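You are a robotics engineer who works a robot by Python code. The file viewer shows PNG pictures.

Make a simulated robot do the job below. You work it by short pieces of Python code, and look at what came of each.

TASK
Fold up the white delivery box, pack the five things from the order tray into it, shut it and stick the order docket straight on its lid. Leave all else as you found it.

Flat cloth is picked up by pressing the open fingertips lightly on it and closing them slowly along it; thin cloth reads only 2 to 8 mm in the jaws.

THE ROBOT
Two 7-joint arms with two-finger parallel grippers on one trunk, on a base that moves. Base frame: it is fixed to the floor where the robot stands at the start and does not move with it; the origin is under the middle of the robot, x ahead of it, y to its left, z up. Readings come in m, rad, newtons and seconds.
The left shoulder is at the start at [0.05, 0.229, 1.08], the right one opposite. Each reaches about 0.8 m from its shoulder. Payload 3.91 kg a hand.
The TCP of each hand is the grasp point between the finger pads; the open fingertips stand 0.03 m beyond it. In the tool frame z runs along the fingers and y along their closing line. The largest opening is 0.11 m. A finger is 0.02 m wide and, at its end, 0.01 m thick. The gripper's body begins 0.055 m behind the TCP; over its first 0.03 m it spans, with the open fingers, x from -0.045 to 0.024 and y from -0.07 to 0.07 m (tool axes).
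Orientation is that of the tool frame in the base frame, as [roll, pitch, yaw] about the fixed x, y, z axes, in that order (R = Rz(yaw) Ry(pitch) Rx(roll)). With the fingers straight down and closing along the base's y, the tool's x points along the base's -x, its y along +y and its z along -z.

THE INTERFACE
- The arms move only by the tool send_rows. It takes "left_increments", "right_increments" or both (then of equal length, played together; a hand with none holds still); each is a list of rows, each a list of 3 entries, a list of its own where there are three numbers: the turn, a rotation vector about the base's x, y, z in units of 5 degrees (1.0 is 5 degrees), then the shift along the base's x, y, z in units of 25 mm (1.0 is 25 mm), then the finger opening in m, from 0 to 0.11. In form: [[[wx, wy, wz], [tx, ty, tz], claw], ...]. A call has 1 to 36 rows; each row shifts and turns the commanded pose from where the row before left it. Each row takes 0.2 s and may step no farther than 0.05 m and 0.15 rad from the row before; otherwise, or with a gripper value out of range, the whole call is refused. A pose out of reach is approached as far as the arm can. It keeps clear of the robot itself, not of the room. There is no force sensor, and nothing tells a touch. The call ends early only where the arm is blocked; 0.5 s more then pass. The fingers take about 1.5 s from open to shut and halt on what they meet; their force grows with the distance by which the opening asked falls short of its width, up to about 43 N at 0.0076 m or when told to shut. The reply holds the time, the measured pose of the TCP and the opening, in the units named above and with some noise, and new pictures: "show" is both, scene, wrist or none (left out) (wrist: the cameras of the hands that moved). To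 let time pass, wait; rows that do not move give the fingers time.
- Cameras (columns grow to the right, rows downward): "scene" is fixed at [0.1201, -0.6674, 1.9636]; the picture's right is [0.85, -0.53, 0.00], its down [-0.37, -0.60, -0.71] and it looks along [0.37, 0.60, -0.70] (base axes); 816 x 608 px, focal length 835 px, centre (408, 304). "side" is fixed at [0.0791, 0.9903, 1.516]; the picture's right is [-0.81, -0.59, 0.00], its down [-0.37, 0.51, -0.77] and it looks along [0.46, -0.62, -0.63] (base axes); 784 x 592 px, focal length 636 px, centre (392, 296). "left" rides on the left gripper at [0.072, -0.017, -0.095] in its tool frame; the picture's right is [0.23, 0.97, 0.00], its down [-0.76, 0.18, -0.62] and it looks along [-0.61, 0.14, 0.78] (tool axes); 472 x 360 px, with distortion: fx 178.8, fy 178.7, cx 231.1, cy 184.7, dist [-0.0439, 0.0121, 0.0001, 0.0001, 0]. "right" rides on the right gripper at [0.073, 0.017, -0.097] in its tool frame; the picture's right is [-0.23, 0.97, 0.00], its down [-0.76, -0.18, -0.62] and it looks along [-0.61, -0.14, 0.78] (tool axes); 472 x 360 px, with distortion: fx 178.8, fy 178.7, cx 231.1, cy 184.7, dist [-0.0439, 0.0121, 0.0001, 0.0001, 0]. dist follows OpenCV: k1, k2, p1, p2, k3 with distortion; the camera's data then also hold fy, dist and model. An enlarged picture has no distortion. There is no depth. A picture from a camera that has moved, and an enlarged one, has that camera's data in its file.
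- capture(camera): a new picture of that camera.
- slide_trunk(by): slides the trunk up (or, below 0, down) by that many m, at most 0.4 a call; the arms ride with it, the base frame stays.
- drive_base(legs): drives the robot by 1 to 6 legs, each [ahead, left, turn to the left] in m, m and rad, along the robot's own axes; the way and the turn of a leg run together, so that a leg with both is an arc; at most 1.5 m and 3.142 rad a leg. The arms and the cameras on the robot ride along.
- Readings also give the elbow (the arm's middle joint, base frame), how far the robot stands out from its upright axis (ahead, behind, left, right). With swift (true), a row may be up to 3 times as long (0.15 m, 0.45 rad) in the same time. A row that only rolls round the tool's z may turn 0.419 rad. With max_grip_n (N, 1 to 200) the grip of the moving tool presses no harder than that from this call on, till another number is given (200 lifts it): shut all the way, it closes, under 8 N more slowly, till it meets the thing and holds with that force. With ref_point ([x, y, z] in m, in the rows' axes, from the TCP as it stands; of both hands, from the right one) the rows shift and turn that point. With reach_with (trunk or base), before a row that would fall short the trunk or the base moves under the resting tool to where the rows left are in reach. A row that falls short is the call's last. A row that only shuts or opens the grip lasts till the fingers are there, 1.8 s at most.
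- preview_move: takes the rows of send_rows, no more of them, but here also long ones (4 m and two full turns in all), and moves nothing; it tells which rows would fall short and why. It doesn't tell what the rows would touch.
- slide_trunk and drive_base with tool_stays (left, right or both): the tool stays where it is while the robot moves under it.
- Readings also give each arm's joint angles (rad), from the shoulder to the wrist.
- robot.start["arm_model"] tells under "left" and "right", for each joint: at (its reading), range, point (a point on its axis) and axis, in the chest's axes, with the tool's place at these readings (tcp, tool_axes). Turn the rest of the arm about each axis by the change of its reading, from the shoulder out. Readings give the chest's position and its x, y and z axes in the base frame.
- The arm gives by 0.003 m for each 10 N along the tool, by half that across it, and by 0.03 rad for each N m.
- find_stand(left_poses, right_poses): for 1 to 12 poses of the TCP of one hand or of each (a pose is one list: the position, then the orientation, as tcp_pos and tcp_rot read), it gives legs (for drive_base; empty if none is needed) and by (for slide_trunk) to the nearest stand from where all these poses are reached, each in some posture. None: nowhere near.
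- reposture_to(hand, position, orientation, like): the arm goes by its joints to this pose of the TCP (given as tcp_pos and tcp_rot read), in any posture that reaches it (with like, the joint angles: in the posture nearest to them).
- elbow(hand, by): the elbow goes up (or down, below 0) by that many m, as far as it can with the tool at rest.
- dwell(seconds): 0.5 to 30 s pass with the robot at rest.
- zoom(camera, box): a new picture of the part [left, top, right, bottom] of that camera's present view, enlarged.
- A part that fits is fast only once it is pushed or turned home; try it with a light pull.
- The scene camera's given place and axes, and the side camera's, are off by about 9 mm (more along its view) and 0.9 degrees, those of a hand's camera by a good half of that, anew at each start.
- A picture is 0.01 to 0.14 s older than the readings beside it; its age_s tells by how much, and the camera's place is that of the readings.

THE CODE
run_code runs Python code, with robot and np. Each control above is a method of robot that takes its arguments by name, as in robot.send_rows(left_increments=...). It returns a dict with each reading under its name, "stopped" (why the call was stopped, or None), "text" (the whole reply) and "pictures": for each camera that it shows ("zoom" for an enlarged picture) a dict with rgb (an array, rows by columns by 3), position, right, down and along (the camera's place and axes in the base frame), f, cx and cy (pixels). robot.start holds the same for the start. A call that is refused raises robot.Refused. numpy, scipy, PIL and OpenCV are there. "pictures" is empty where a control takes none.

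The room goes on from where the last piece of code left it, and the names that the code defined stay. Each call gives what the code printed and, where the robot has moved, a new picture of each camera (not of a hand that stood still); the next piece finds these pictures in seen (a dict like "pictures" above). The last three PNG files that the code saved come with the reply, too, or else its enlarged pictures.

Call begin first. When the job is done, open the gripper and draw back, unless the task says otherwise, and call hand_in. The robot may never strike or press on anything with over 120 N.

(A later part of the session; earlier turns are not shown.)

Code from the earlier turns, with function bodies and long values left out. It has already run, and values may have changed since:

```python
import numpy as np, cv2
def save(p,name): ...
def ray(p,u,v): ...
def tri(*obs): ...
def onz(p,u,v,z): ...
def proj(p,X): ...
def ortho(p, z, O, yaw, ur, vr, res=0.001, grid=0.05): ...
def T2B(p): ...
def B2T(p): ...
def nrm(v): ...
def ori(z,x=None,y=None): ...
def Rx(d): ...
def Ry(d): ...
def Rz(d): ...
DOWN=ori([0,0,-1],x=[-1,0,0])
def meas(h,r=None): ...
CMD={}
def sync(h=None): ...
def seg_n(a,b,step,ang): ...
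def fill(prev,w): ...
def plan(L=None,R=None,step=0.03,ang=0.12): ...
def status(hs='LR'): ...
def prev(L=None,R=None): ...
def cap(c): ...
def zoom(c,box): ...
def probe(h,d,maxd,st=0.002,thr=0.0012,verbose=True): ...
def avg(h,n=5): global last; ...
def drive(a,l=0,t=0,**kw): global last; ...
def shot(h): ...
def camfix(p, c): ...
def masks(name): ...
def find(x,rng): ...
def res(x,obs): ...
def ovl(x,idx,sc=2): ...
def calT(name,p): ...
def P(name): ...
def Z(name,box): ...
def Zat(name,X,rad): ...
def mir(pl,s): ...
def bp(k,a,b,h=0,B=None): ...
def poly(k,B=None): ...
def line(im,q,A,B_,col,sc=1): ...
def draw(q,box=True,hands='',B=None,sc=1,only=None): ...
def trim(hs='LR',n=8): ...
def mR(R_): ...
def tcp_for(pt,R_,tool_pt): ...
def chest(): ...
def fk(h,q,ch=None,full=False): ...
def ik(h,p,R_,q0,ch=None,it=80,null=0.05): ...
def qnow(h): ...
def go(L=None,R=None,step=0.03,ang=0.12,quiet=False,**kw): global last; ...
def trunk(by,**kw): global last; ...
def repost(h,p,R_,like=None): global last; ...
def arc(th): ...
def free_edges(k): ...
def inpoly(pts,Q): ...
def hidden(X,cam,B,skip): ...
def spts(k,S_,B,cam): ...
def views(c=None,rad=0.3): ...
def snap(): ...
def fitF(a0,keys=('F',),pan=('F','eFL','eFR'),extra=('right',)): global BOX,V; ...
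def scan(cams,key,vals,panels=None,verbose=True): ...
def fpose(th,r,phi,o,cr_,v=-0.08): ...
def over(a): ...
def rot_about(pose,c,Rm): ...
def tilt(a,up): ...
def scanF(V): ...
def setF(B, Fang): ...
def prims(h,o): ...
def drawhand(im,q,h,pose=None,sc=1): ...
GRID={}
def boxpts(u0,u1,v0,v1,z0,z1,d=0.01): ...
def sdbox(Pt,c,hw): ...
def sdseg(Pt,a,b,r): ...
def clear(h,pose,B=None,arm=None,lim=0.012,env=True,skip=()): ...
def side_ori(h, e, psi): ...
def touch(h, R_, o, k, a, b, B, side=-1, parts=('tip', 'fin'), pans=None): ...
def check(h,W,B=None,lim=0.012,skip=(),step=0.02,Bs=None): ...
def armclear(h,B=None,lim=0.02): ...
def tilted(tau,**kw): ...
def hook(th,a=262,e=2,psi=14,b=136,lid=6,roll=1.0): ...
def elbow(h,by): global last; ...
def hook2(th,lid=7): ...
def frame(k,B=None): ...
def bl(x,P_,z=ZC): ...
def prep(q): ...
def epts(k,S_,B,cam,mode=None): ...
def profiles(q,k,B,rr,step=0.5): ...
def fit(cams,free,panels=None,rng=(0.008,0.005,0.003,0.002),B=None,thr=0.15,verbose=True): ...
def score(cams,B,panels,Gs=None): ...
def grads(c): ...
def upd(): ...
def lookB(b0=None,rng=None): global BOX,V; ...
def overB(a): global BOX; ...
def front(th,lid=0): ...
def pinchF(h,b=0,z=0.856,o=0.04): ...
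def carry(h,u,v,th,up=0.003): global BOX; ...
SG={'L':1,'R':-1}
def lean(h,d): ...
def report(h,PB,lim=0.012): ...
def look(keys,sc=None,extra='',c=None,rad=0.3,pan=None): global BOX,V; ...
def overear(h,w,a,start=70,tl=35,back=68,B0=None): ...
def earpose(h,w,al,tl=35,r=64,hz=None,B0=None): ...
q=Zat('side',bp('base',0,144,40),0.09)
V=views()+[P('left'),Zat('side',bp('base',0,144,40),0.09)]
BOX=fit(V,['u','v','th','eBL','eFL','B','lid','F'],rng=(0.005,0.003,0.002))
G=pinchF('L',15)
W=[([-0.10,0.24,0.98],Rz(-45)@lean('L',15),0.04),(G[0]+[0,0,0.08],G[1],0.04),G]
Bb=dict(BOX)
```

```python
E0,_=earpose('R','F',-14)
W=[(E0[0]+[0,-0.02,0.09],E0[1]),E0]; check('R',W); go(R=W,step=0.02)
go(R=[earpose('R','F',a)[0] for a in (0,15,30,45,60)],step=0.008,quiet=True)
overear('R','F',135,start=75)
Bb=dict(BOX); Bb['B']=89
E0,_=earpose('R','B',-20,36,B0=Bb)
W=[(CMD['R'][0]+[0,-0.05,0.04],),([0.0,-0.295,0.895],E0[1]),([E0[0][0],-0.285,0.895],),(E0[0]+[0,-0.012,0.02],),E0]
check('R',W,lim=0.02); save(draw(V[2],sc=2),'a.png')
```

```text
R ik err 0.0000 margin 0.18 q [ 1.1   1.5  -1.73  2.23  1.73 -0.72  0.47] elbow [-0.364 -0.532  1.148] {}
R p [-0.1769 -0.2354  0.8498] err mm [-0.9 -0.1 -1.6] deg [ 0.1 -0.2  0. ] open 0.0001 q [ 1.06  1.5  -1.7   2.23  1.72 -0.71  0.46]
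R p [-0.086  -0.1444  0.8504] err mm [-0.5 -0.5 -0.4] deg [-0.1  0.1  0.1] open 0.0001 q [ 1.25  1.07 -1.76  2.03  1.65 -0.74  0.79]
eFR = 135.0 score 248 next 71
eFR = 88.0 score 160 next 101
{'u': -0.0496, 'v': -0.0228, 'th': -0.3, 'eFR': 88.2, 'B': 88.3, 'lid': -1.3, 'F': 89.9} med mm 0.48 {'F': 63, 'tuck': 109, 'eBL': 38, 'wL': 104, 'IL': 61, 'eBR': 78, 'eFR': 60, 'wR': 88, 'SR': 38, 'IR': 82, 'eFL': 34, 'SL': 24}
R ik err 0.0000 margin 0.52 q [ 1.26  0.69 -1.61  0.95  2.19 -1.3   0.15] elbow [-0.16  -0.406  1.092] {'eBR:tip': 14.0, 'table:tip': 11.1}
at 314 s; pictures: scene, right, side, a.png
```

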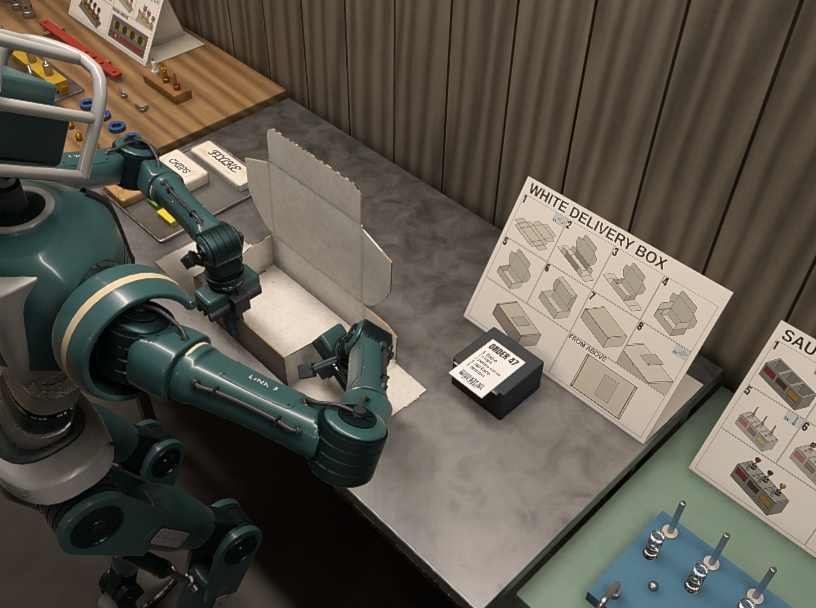

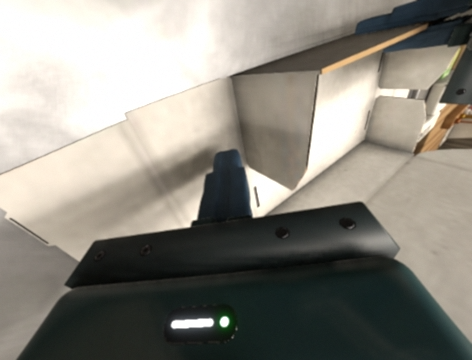

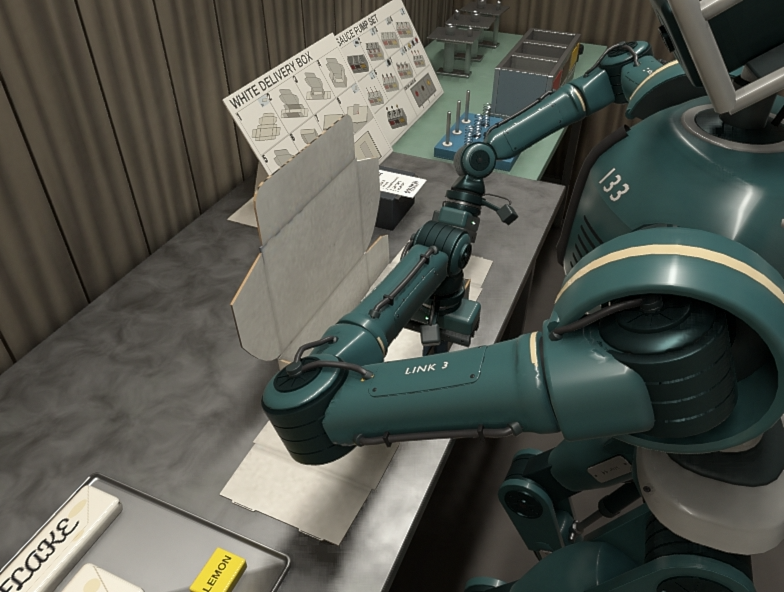

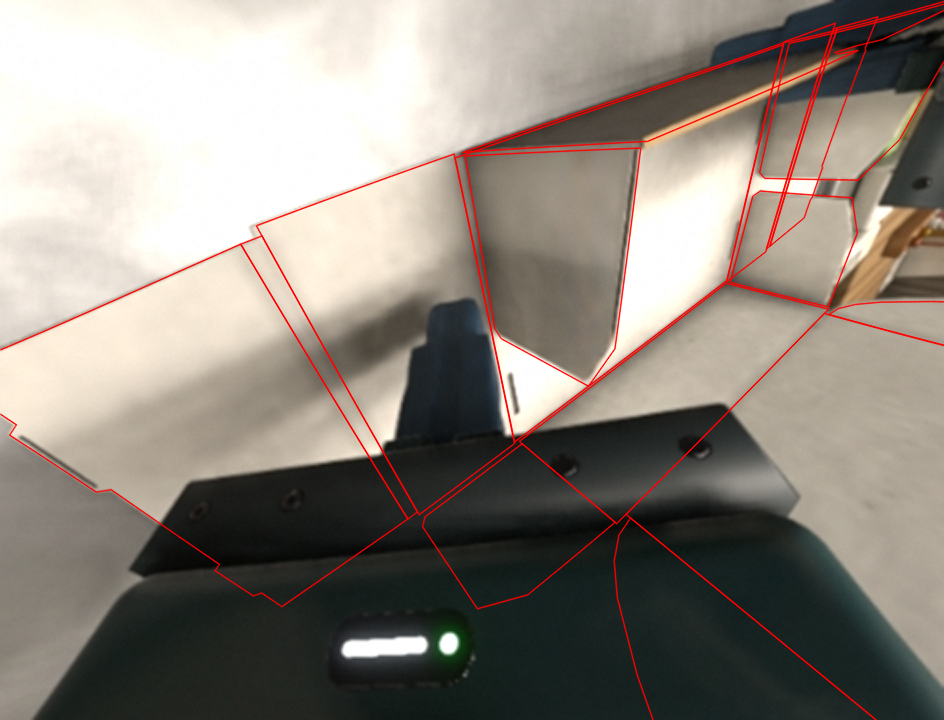

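```python
go(R=W,step=0.015)
tlf=lambda a: np.interp(a,[20,90],[36,46])
go(R=[earpose('R','B',a,tlf(a),B0=Bb)[0] for a in (-5,5,15,30,45,60,75,90,105,118,128,138)],step=0.007)
go(R=[earpose('R','B',t,46,B0=Bb)[0] for t in (128,115,100,85,70)],step=0.01,quiet=True)
go(R=[(CMD['R'][0]+[-0.03,-0.06,0.06],)],quiet=True)
BOX['eBR']=87; V=views()+[P('right'),Zat('scene',bp('base',0,-144,40),0.09)]; BOX=fit(V,['u','v','th','eBR','eFR','B','lid','F'],rng=(0.007,0.005,0.003,0.002)); save(draw(V[-2],sc=2),'a.png')
```

```text
R p [ 0.0856 -0.2333  0.8435] err mm [-0.4  1.   0.8] deg [0.  0.4 0.2] open 0.0001 q [ 1.25  0.68 -1.6   0.94  2.19 -1.32  0.14]
R p [-0.0121 -0.1479  0.8424] err mm [-0.2 -1.4  1. ] deg [0.  0.3 0.3] open 0.0001 q [ 1.15  0.95 -1.64  1.66  2.12 -0.76  0.27]
{'u': -0.0493, 'v': -0.0226, 'th': -0.2, 'eBR': 87.9, 'eFR': 88.3, 'B': 89.8, 'lid': -0.7, 'F': 90.1} med mm 0.30 {'F': 50, 'tuck': 112, 'eBL': 52, 'wL': 118, 'IL': 59, 'eBR': 117, 'eFR': 116, 'wR': 104, 'eFL': 35, 'SL': 25, 'SR': 16, 'IR': 77}
at 329 s; pictures: scene, right, side, a.png
```

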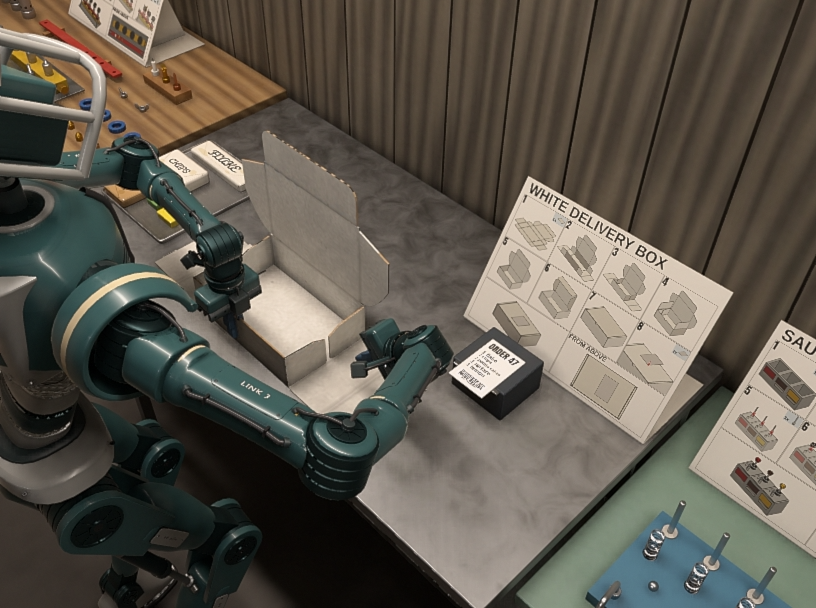

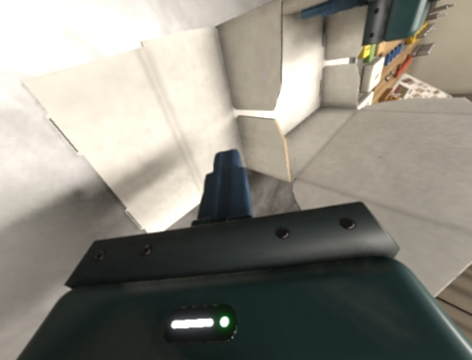

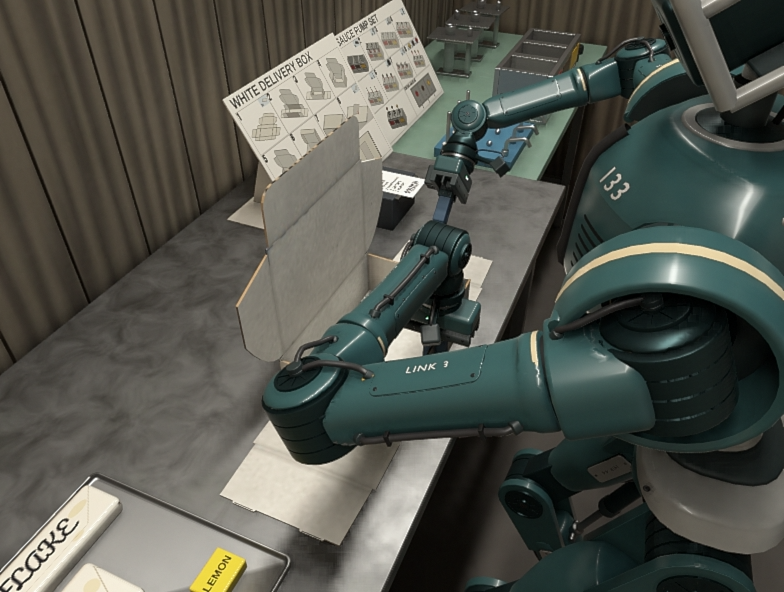

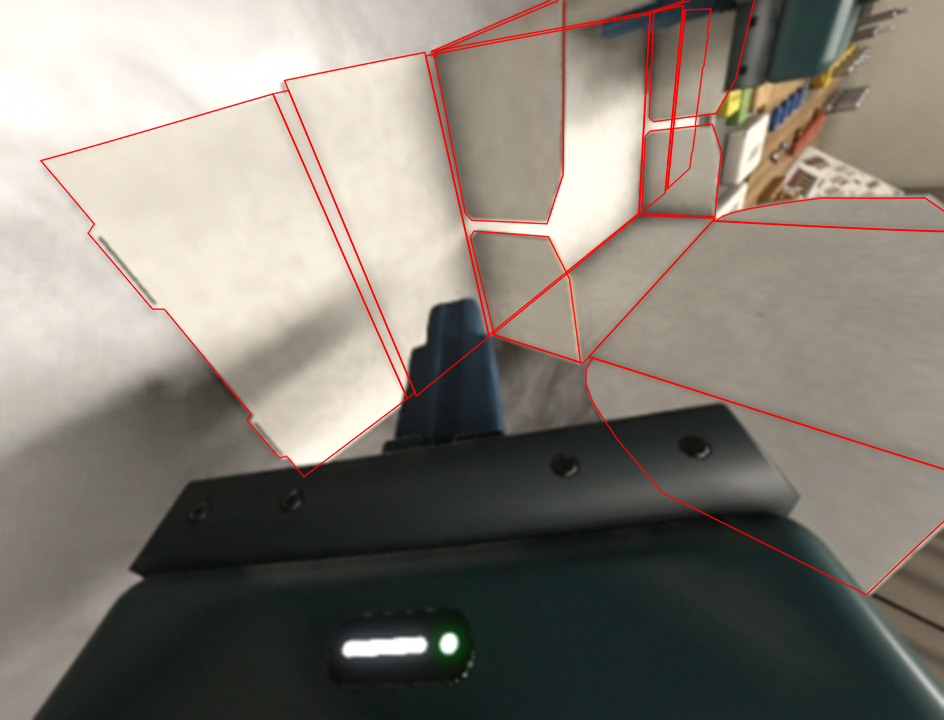

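```python
go(L=[(None,None,0.03)],quiet=True); G=pinchF('L',60,o=0.03); go(L=[G],step=0.015,quiet=True); go(L=[(None,None,0.0)])
look(['u','v','th','B','lid','F'],None,'R')
BASE=dict(BOX)
GL=(CMD['L'][0].copy(),CMD['L'][1].copy()); piv=bp('base',0,144)
def roll(h,G_,a,piv_):   # lifts the side of hand h
    p_,R_=rot_about(G_,piv_,Rx(a*SG[h])); return (p_+[0,0,0.002*min(1,a/3)],R_)
go(L=[roll('R',GL,a,piv) for a in (3,6,10)],R=[([-0.06,-0.40,0.93],lean('R',45))],step=0.01,ang=0.03)
BOX.update(rx=-10,z=0.8015+0.027,v=BOX['v']+0.002,SL=10)
V=views()+[P('right')]; BOX=fit(V,['u','v','z','th','rx','ry','B','lid','F','SL','SR'],rng=(0.012,0.008,0.005,0.003,0.002)); print(bp('IR',0,-316))
save(draw(V[0]),'a.png')
```

```text
L p [-0.1418  0.0365  0.8568] err mm [-0.4 -0.9  0.8] deg [ 0.1 -0.3 -0.1] open 0.0026 q [ 1.16  0.4  -1.6   2.05  1.14 -1.58  0.08]
{'u': -0.0493, 'v': -0.0227, 'th': -0.2, 'B': 89.8, 'lid': -0.7, 'F': 89.9} med mm 0.28 {'F': 51, 'tuck': 112, 'eBL': 61, 'eFL': 35, 'wL': 120, 'IL': 58, 'eBR': 80, 'eFR': 71, 'wR': 95, 'SR': 18, 'IR': 78, 'SL': 8}
L p [-0.141   0.0481  0.8716] err mm [ 0.4 -0.  -0. ] deg [ 0.1 -0.3 -0.3] open 0.0027 q [ 1.12  0.55 -1.53  2.15  1.14 -1.44  0.  ]
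R p [-0.0596 -0.4009  0.9302] err mm [ 0.4 -0.9  0.2] deg [0.1 0.2 0.1] open 0.0001 q [ 1.13  1.45 -1.41  1.49  2.35 -1.34 -0.17]
{'u': -0.0499, 'v': -0.0216, 'z': 0.8261, 'th': -0.3, 'rx': -10.3, 'ry': -0.2, 'B': 88.9, 'lid': -0.4, 'F': 91.1, 'SL': 11.4, 'SR': -0.3} med mm 0.38 {'F': 60, 'tuck': 79, 'eBL': 67, 'eFL': 32, 'wL': 107, 'SL': 18, 'IL': 51, 'eBR': 83, 'eFR': 77, 'wR': 90, 'SR': 79, 'IR': 169}
[-0.0516 -0.3313  0.8812]
at 336 s; pictures: scene, right, left, side, a.png
```

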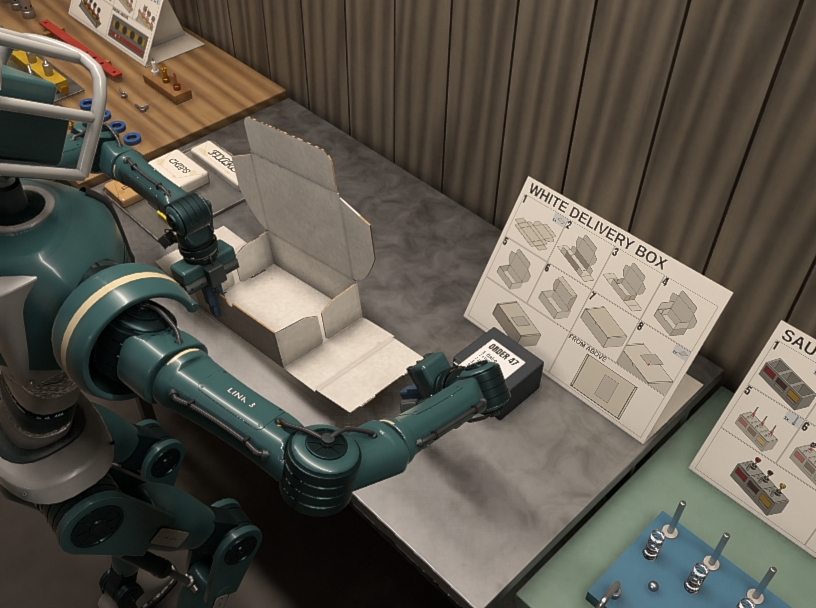

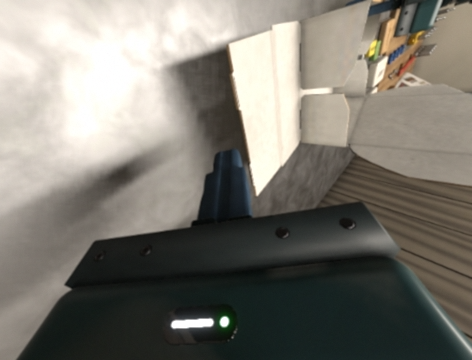

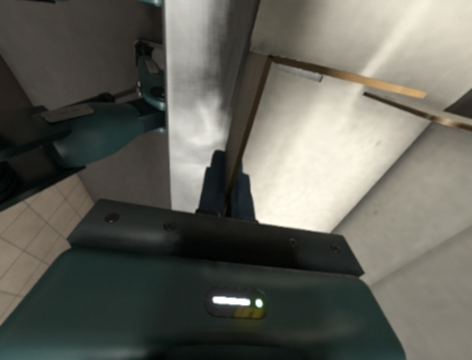

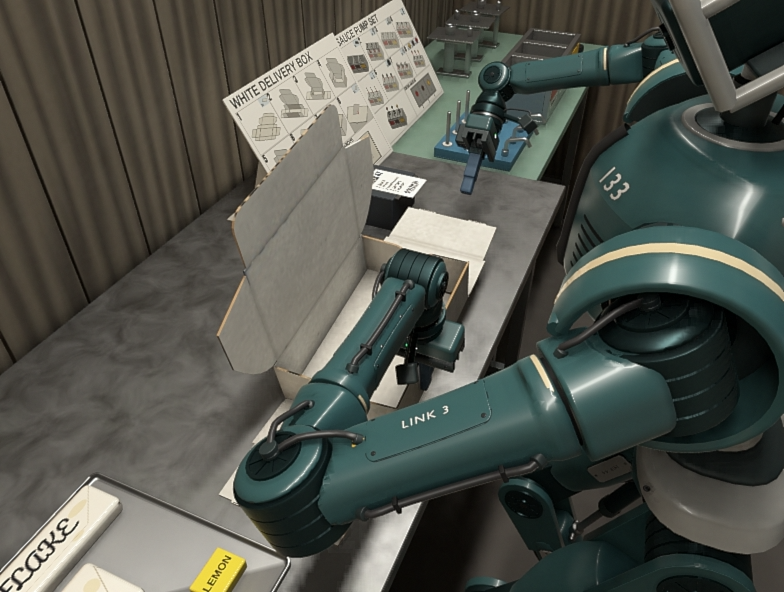

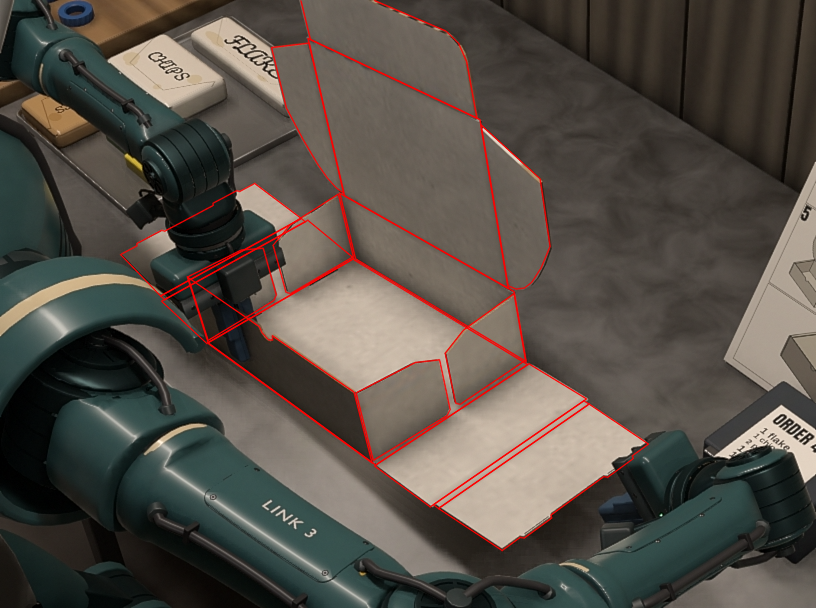

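```python
def touch2(h,R_,o,k,a,b,B,tipoff,g=None,pans=None,side=-1):
    Rk,t=frame(k,B); n=Rk[:,2]*side; c=bp(k,a,b,B=B)
    X=np.vstack([GRID[j]@frame(j,B)[0].T+frame(j,B)[1] for j in (pans or [k])])
    pr=[x for x in prims(h,o) if x[0] in('tip','fin') and (g is None or x[1][1]*g>0)]
    d=0.08
    for it in range(60):
        p=c+n*d-R_@np.array(tipoff); Lc=(X-p)@R_; m=min(sdbox(Lc,np.array(cc),np.array(hw)).min() for _,cc,hw in pr)-0.0015
        if abs(m)<1e-4: break
        d-=m
    return (p,R_,o)
def sidepose(h,S,be,ln,b=290,o=0.0,B0=None,ua=0):
    B=dict(B0 or BASE); B['S'+h]=S; B['sp'+h]=be/2; B['I'+h]=be/2
    R_=Rz(B['th'])@lean(h,ln); g=-SG[h]     # tool y = +v, so the far finger is on this side
    return touch2(h,R_,o,'I'+h,ua,SG[h]*b,B,(0,g*(o/2+0.005),0.03),g),B
A0,_=sidepose('R',24,4,45,b=296)
print(A0[0],clear('R',A0,BOX))
Win=[(A0[0]+[0,-0.07,0.03],A0[1]),(A0[0]+[0,-0.045,0.002],),A0]; check('R',Win)
PA=[sidepose('R',S,6,np.interp(S,[40,88],[45,14]),b=np.interp(S,[24,50],[296,292])) for S in (30,40,50,60,70,80,88)]
report('R',PA)
def ob(be): return np.interp(be,[0,40,90,120,150,170,180],[0.0,0.06,0.105,0.085,0.052,0.028,0.018])
PB=[sidepose('R',90,be,np.interp(be,[0,70],[14,0]),b=296,o=ob(be)) for be in (10,30,50,70,90,110,130,150,165,178)]
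report('R',PB)
```

```text
[-0.0501 -0.3337  0.8736] {'IR:tip': -0.6, 'IR:fin': -5.2}
R ik err 0.0000 margin 0.50 q [ 1.05  1.34 -1.47  1.58  2.31 -1.11 -0.11] elbow [-0.322 -0.521  1.126] {'IR:tip': -0.6, 'IR:fin': -5.2}
[-0.05  -0.324  0.892] e0.000 m0.57 [-0.32 -0.52  1.13] {'IR:tip': 0.1, 'IR:fin': 6.4}
[-0.05  -0.306  0.916] e0.000 m0.60 [-0.33 -0.52  1.14] {'IR:tip': 0.0, 'IR:fin': 6.3}
[-0.05  -0.285  0.936] e0.000 m0.69 [-0.32 -0.52  1.14] {'IR:tip': 0.0, 'IR:fin': 5.2}
[-0.05  -0.261  0.953] e0.000 m0.59 [-0.31 -0.52  1.14] {'IR:tip': 0.0, 'IR:fin': 5.7}
[-0.05  -0.235  0.966] e0.000 m0.53 [-0.28 -0.51  1.15] {'IR:tip': 0.0, 'IR:fin': 6.4}
[-0.05  -0.207  0.975] e0.000 m0.49 [-0.25 -0.49  1.15] {'IR:tip': 0.0, 'IR:fin': 7.3}
[-0.05  -0.184  0.978] e0.000 m0.47 [-0.22 -0.48  1.15] {'IR:tip': 0.0, 'IR:fin': 8.2}
[-0.05  -0.18   0.981] e0.000 m0.47 [-0.21 -0.47  1.14] {'IR:tip': 0.0}
[-0.05  -0.17   0.975] e0.000 m0.48 [-0.2  -0.46  1.14] {'IR:tip': 0.0}
[-0.05  -0.16   0.963] e0.000 m0.46 [-0.18 -0.44  1.14] {'IR:tip': 0.0}
[-0.05  -0.153  0.946] e0.000 m0.43 [-0.17 -0.43  1.14] {'IR:tip': 0.0}
[-0.05  -0.156  0.922] e0.000 m0.47 [-0.17 -0.43  1.13] {'IR:tip': 0.0}
[-0.05  -0.151  0.901] e0.000 m0.51 [-0.17 -0.42  1.12] {'IR:tip': 0.1}
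[-0.05  -0.151  0.881] e0.000 m0.54 [-0.17 -0.42  1.11] {'IR:tip': 0.1}
[-0.05  -0.153  0.866] e0.000 m0.57 [-0.17 -0.42  1.1 ] {'eBR:tip': 10.6, 'eBR:fin': 10.6, 'eFR:tip': 11.1, 'eFR:fin': 11.1, 'SR:tip': 10.3, 'SR:fin': 10.3, 'spR:fin': 11.2, 'IR:tip': 0.0}
[-0.05  -0.158  0.858] e0.000 m0.58 [-0.18 -0.43  1.1 ] {'eBR:tip': 6.0, 'eBR:fin': 6.0, 'eFR:tip': 6.6, 'eFR:fin': 6.6, 'SR:tip': 5.7, 'SR:fin': 5.7, 'spR:fin': 6.8, 'IR:tip': 0.1, 'IR:fin': 7.9}
[-0.05  -0.164  0.853] e0.000 m0.58 [-0.18 -0.43  1.1 ] {'eBR:tip': 5.5, 'eBR:fin': 5.5, 'eFR:tip': 6.0, 'eFR:fin': 6.0, 'SR:tip': 5.2, 'SR:fin': 5.2, 'SR:mnt': 10.6, 'spR:fin': 3.4, 'spR:mnt': 8.4, 'IR:tip': 0.0, 'IR:fin': 1.1, 'IR:mnt': 8.7}
at 336 s; pictures: none, as the robot has not moved
```

```python
A1=(A0[0]-[0,0,0.01],A0[1],0.0)
go(R=[(A1[0]+[0,-0.07,0.03],A1[1]),(A1[0]+[0,-0.045,0.002],),A1],step=0.015)
go(L=[roll('R',GL,a,piv) for a in (7,4,2,0)],R=[(A1[0]+[0,0,d],) for d in (0.003,0.006,0.008,0.01)],step=0.004,ang=0.02)
BOX=dict(BASE); BOX.update(SR=23,spR=2,IR=2)
V=views()+[P('right')]; BOX=fit(V,['u','v','z','th','rx','B','lid','SR','IR'],rng=(0.01,0.005,0.003,0.002))
go(R=[p for p,_ in PA[:4]],step=0.008)
BOX.update(SR=60,spR=2,IR=2)
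V=views()+[P('right')]; BOX=fit(V,['u','v','z','th','rx','B','lid','SR','IR'],rng=(0.01,0.005,0.003,0.002)); save(draw(V[0]),'a.png'); save(draw(V[2],sc=2),'b.png')
```

```text
R p [-0.0488 -0.3343  0.8647] err mm [ 1.3 -0.6  1.1] deg [0.1 0.2 0.2] open 0.0001 q [ 1.08  1.32 -1.53  1.55  2.33 -1.09 -0.15]
L p [-0.1416  0.036   0.8572] err mm [-0.2 -1.4  1.2] deg [-0.2 -0.2 -0.1] open 0.0027 q [ 1.15  0.4  -1.59  2.05  1.14 -1.58  0.07]
R p [-0.0507 -0.3338  0.874 ] err mm [-0.6 -0.1  0.4] deg [0.1 0.2 0.2] open 0.0001 q [ 1.09  1.34 -1.52  1.57  2.33 -1.1  -0.13]
{'u': -0.0487, 'v': -0.0223, 'z': 0.8012, 'th': -0.3, 'rx': -0.3, 'B': 90.1, 'lid': -1.7, 'SR': 18.5, 'IR': 10.2} med mm 0.43 {'F': 50, 'tuck': 109, 'eBL': 80, 'eFL': 38, 'wL': 112, 'SL': 11, 'IL': 54, 'eBR': 85, 'eFR': 73, 'wR': 93, 'SR': 76, 'IR': 121}
R p [-0.0501 -0.2619  0.9531] err mm [-0.2 -0.9  0.1] deg [ 0.  -0.2  0. ] open 0.0001 q [ 1.31  1.31 -1.47  1.92  1.95 -1.15  0.48]
{'u': -0.0487, 'v': -0.0213, 'z': 0.8009, 'th': -0.1, 'rx': 0.1, 'B': 90.1, 'lid': -1.6, 'SR': 54.1, 'IR': 15.2} med mm 0.28 {'F': 57, 'tuck': 111, 'eBL': 54, 'eFL': 33, 'wL': 110, 'IL': 56, 'eBR': 39, 'eFR': 34, 'wR': 79, 'SR': 35, 'IR': 124, 'SL': 7}
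at 344 s; pictures: scene, right, left, side, a.png, b.png
```

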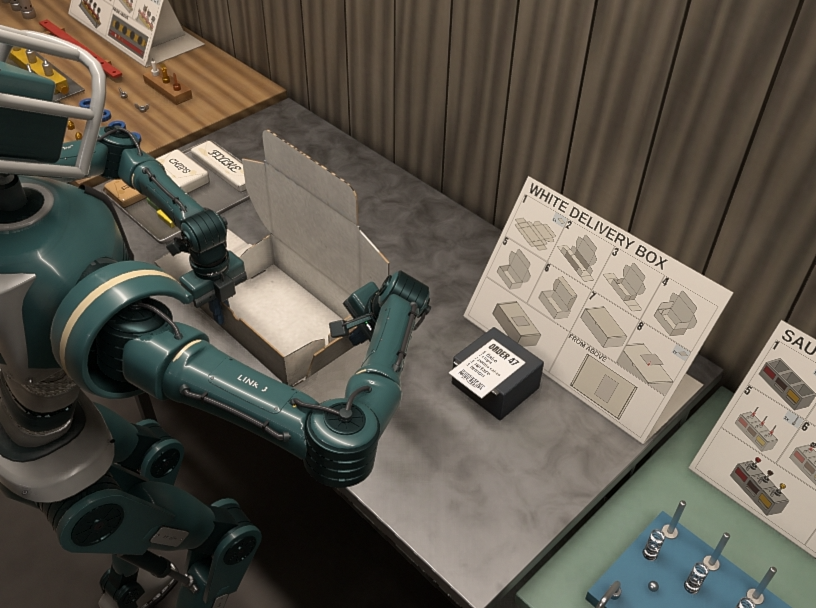

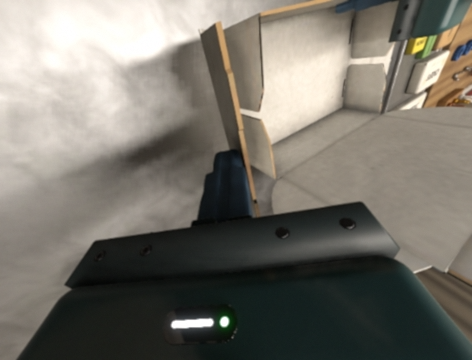

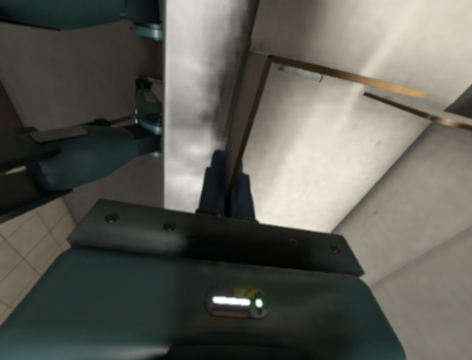

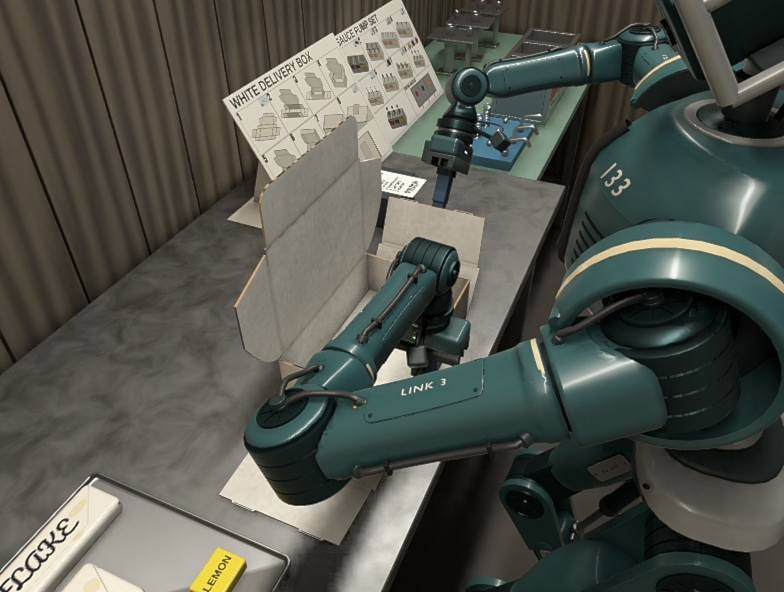

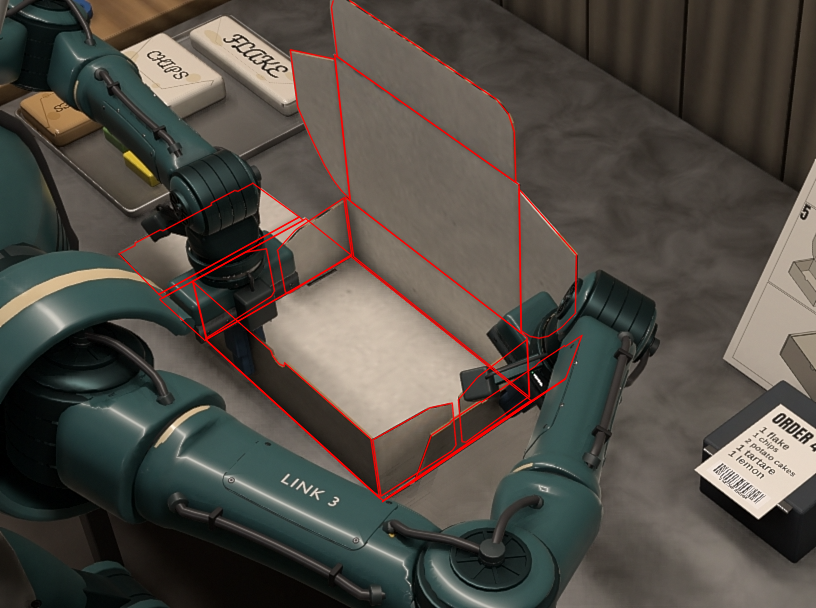

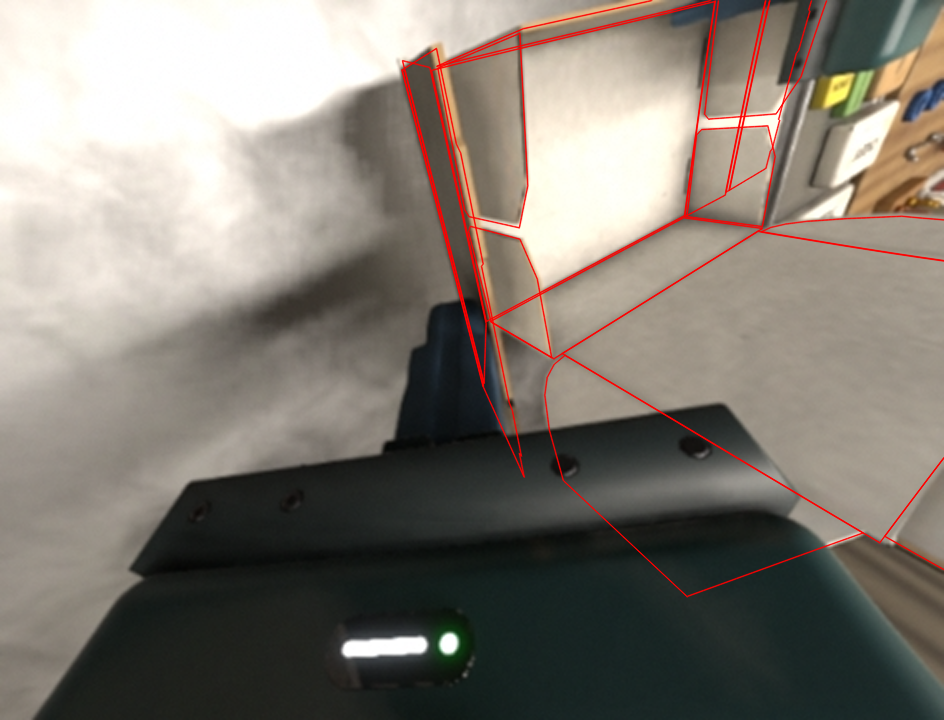

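```python
BASE.update(u=BOX['u'],v=BOX['v'],th=BOX['th'],B=90,lid=-1.5)
W=[sidepose('R',S,16,np.interp(S,[40,88],[45,14]),b=292)[0] for S in (62,70,78,85,89)]
W+=[sidepose('R',90,be,np.interp(be,[16,70],[14,0]),b=296,o=np.interp(be,[16,60],[0,0.06]))[0] for be in (25,35,45,55,65)]
go(R=W,step=0.006)
BOX.update(SR=90,spR=32,IR=32)
V=views()+[P('right'),P('left')]; BOX=fit(V,['u','v','z','th','rx','B','lid','SR','IR','spR'],rng=(0.008,0.005,0.003,0.002)); save(draw(V[0]),'a.png'); save(draw(V[2],sc=2),'b.png')
status('L')
```

```text
R p [-0.0505 -0.144   0.95  ] err mm [-1.5 -2.  -0.2] deg [0.2 0.  0.3] open 0.0604 q [ 1.53  0.77 -1.62  2.01  1.52 -1.49  1.24]
{'u': -0.0484, 'v': -0.0228, 'z': 0.8007, 'th': 0.0, 'rx': -0.2, 'B': 89.5, 'lid': -0.8, 'SR': 88.8, 'IR': -2.9, 'spR': 67.4} med mm 0.48 {'F': 53, 'tuck': 108, 'eBL': 78, 'eFL': 50, 'wL': 91, 'SL': 17, 'IL': 54, 'eFR': 30, 'wR': 77, 'SR': 46, 'IR': 91, 'eBR': 19}
L p [-0.1404  0.0366  0.8575] err mm [ 1.  -0.8  1.5] deg [ 0.2 -0.2  0.1] open 0.0027 q [ 1.15  0.4  -1.59  2.05  1.14 -1.59  0.08]
at 350 s; pictures: scene, right, side, a.png, b.png
```

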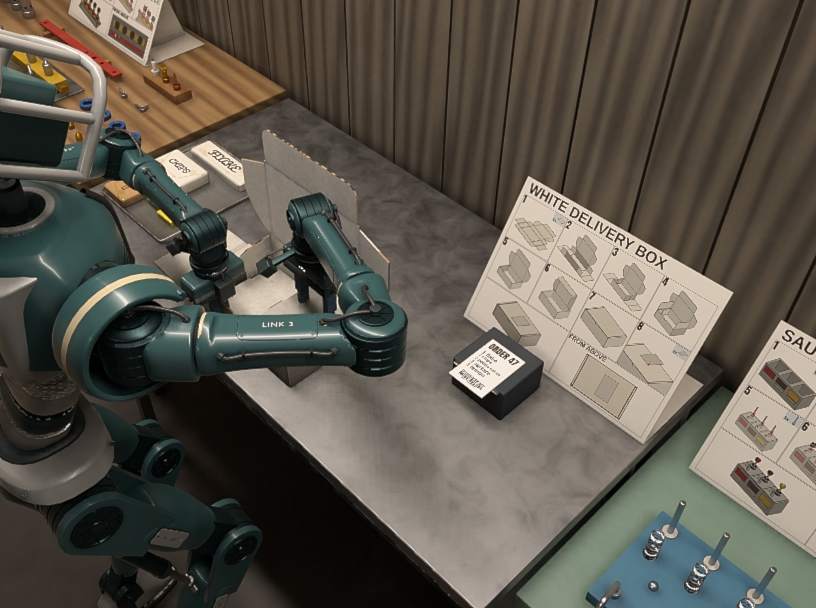

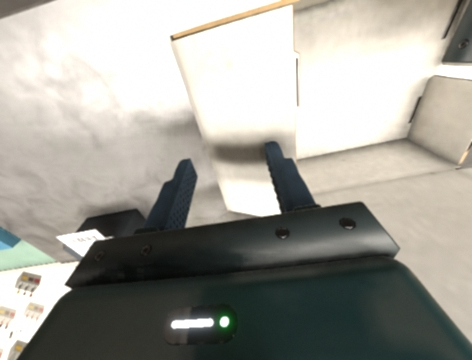

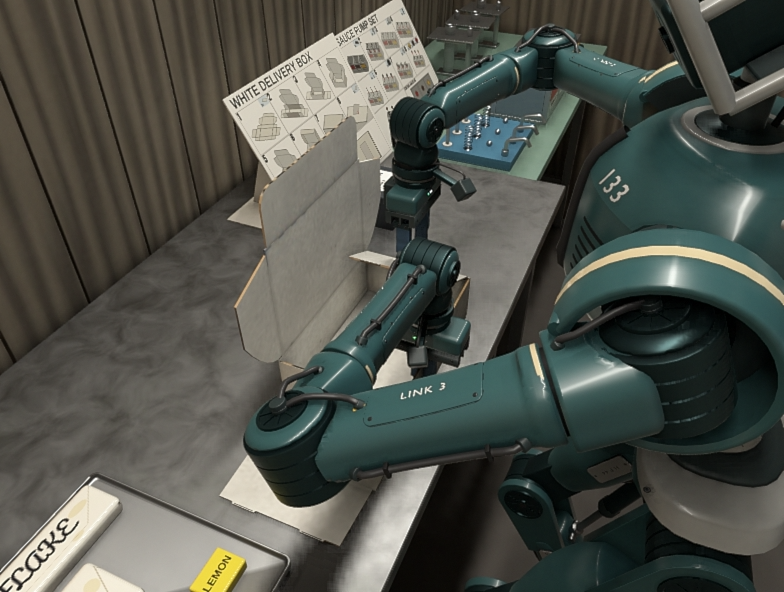

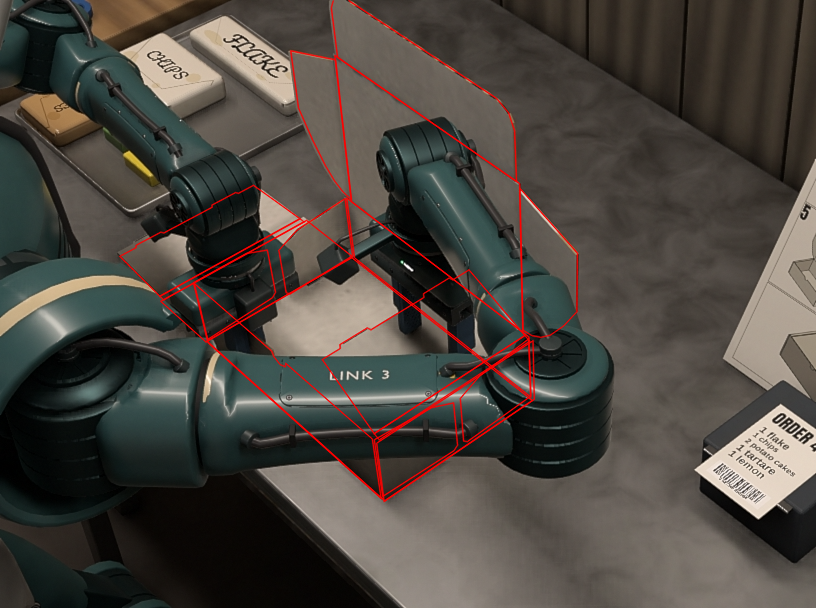

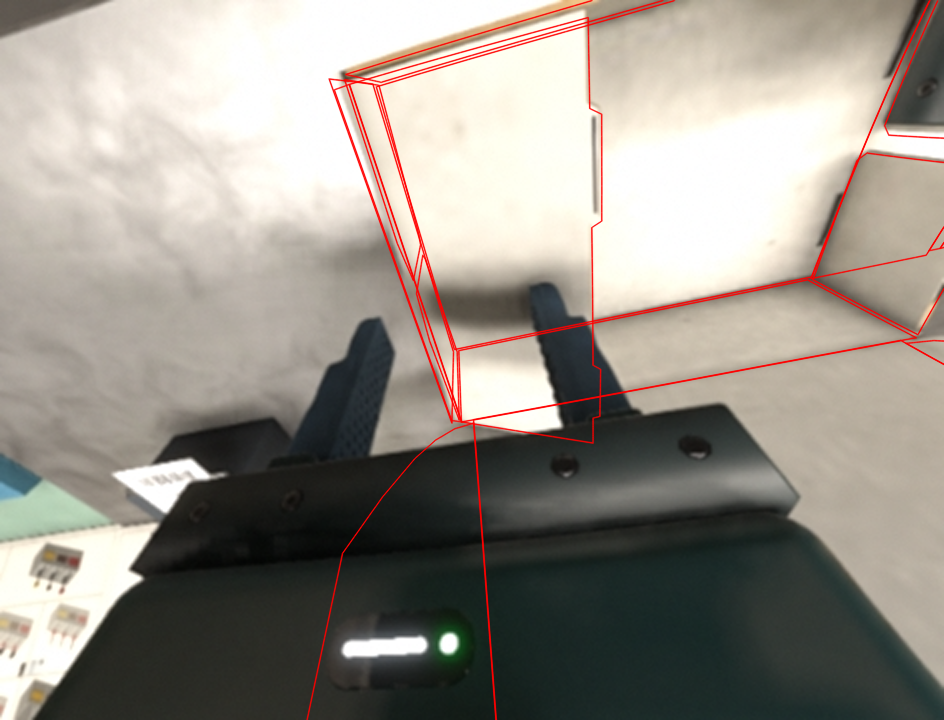

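```python
def sidepose(h,S,be,ln,b=290,o=0.0,B0=None,ua=0):
    B=dict(B0 or BASE); B['S'+h]=S; B['sp'+h]=min(be*0.9,90); B['I'+h]=be-B['sp'+h]
    R_=Rz(B['th'])@lean(h,ln); g=-SG[h]
    return touch2(h,R_,o,'I'+h,ua,SG[h]*b,B,(0,g*(o/2+0.005),0.03),g),B
W=[sidepose('R',90,be,0,b=296,o=o)[0] for be,o in ((75,0.072),(85,0.085),(95,0.09),(105,0.085),(115,0.078),(125,0.07))]
go(R=W,step=0.005)
BOX.update(SR=88,spR=90,IR=35)
V=views()+[P('right'),P('left')]; BOX=fit(V,['u','v','z','th','rx','B','lid','SR','IR','spR'],rng=(0.008,0.005,0.003,0.002)); save(draw(V[2],sc=2),'b.png')
save(Z('right',[130,0,350,165]),'a.png'); save(V[3],'c.png')
status('L')
```

```text
R p [-0.0498 -0.1445  0.8827] err mm [-0.8 -0.3  0.2] deg [0.  0.3 0.2] open 0.0703 q [ 1.41  0.74 -1.7   1.95  1.38 -1.4   1.24]
{'u': -0.049, 'v': -0.0241, 'z': 0.8006, 'th': -0.3, 'rx': -0.3, 'B': 89.6, 'lid': -1.0, 'SR': 88.2, 'IR': 35.8, 'spR': 90.6} med mm 0.40 {'F': 44, 'tuck': 110, 'eBL': 57, 'eFL': 39, 'wL': 89, 'SL': 14, 'IL': 51, 'eFR': 8, 'wR': 78, 'SR': 28, 'IR': 51}
L p [-0.1406  0.0362  0.8575] err mm [ 0.8 -1.2  1.5] deg [ 0.2 -0.2 -0.1] open 0.0027 q [ 1.15  0.4  -1.59  2.05  1.14 -1.59  0.08]
at 354 s; pictures: scene, right, side, b.png, a.png, c.png
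```

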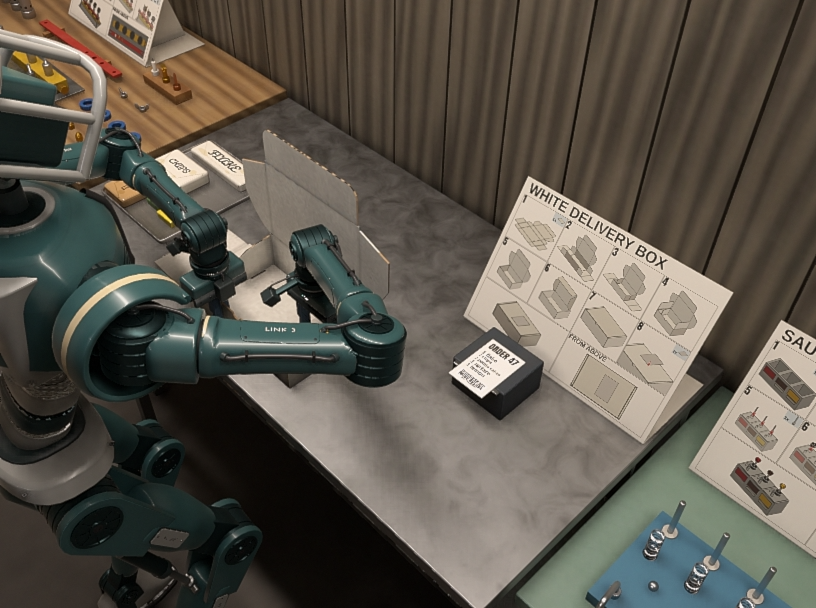

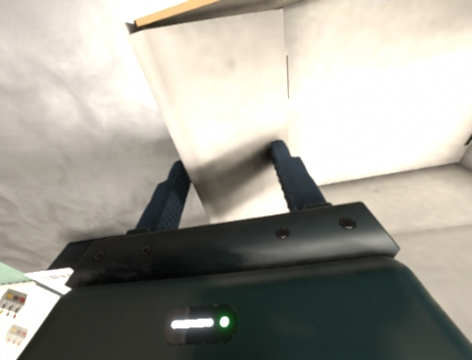

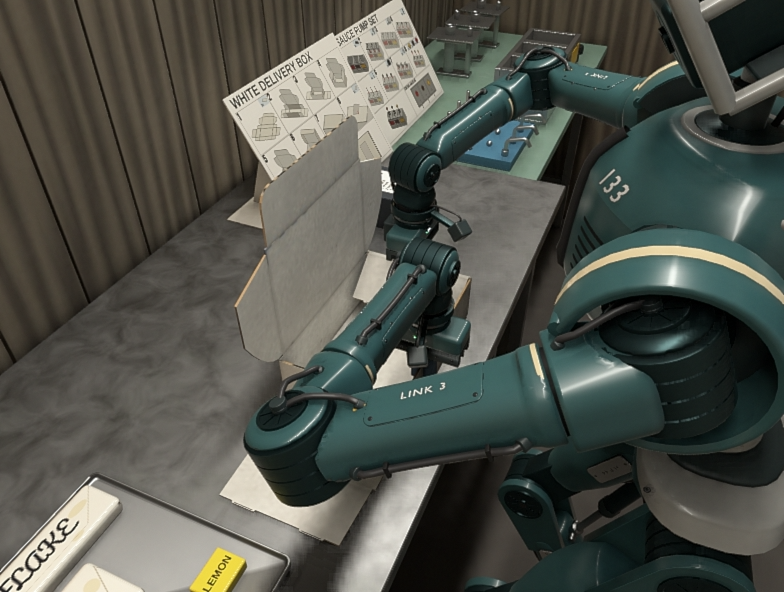

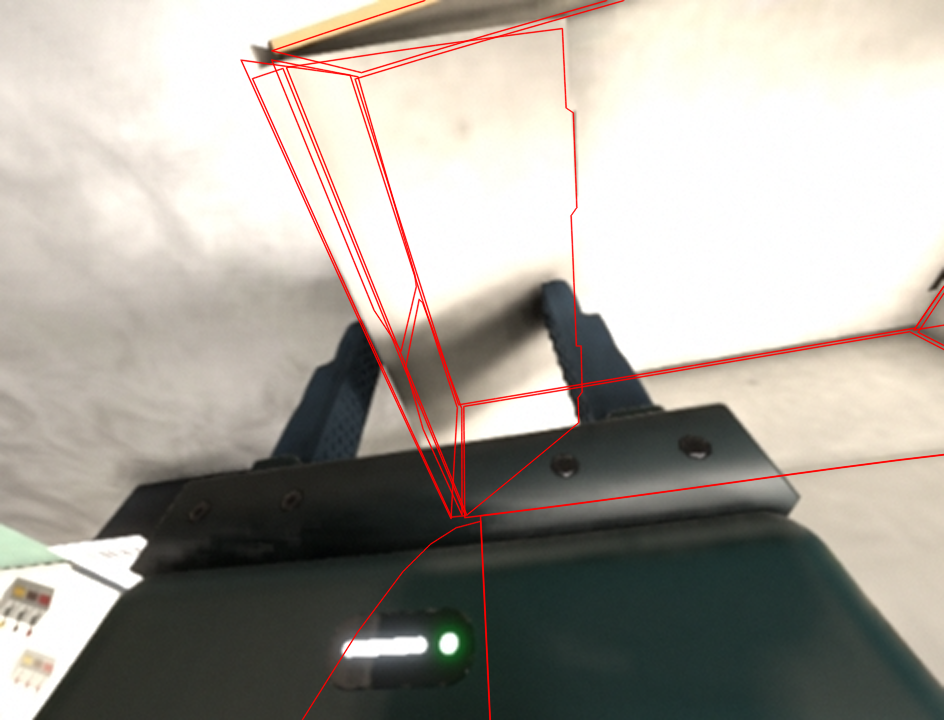

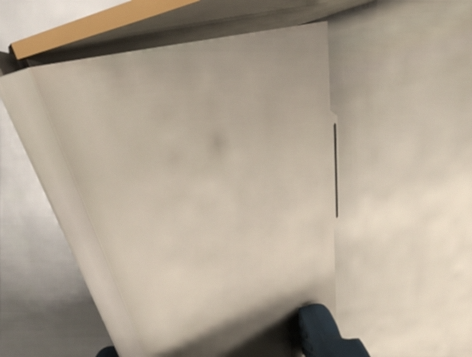

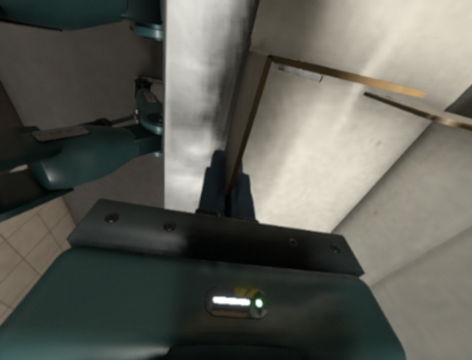

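```python
def straddle(h,be,b=298,gap=0.004):
    p,R_,o=sidepose(h,90,be,0,b=b,o=0.05)[0]; s=SG[h]; vy=R_[:,1]
    pad=p-s*vy*0.025; outer=bp('base',0,s*147.2,B=BASE); w=s*((outer-pad)@vy)+gap
    return (pad+s*vy*w/2,R_,w)
W=[straddle('R',be) for be in (133,141,149,156,162)]; print([(np.round(p,4),round(o,4)) for p,_,o in W])
go(R=W,step=0.004)
BOX.update(SR=88,spR=90,IR=72)
save(Z('right',[130,0,350,165]),'a.png'); save(Zat('side',bp('base',20,-130,30),0.08),'b.png')
status('L')
```

```text
[(array([-0.049 , -0.1417,  0.8754]), np.float64(0.0605)), (array([-0.049 , -0.1445,  0.869 ]), np.float64(0.0549)), (array([-0.049 , -0.1478,  0.8631]), np.float64(0.0482)), (array([-0.049 , -0.1511,  0.8588]), np.float64(0.0417)), (array([-0.049 , -0.154 ,  0.8558]), np.float64(0.0358))]
R p [-0.0497 -0.155   0.8566] err mm [-0.8 -1.   0.8] deg [0.4 0.1 0.2] open 0.0364 q [ 1.36  0.76 -1.72  1.93  1.32 -1.35  1.21]
L p [-0.141   0.0358  0.8571] err mm [ 0.4 -1.6  1.1] deg [ 0.2 -0.1 -0.2] open 0.0027 q [ 1.15  0.4  -1.59  2.05  1.14 -1.59  0.07]
at 356 s; pictures: scene, right, side, a.png, b.png
```

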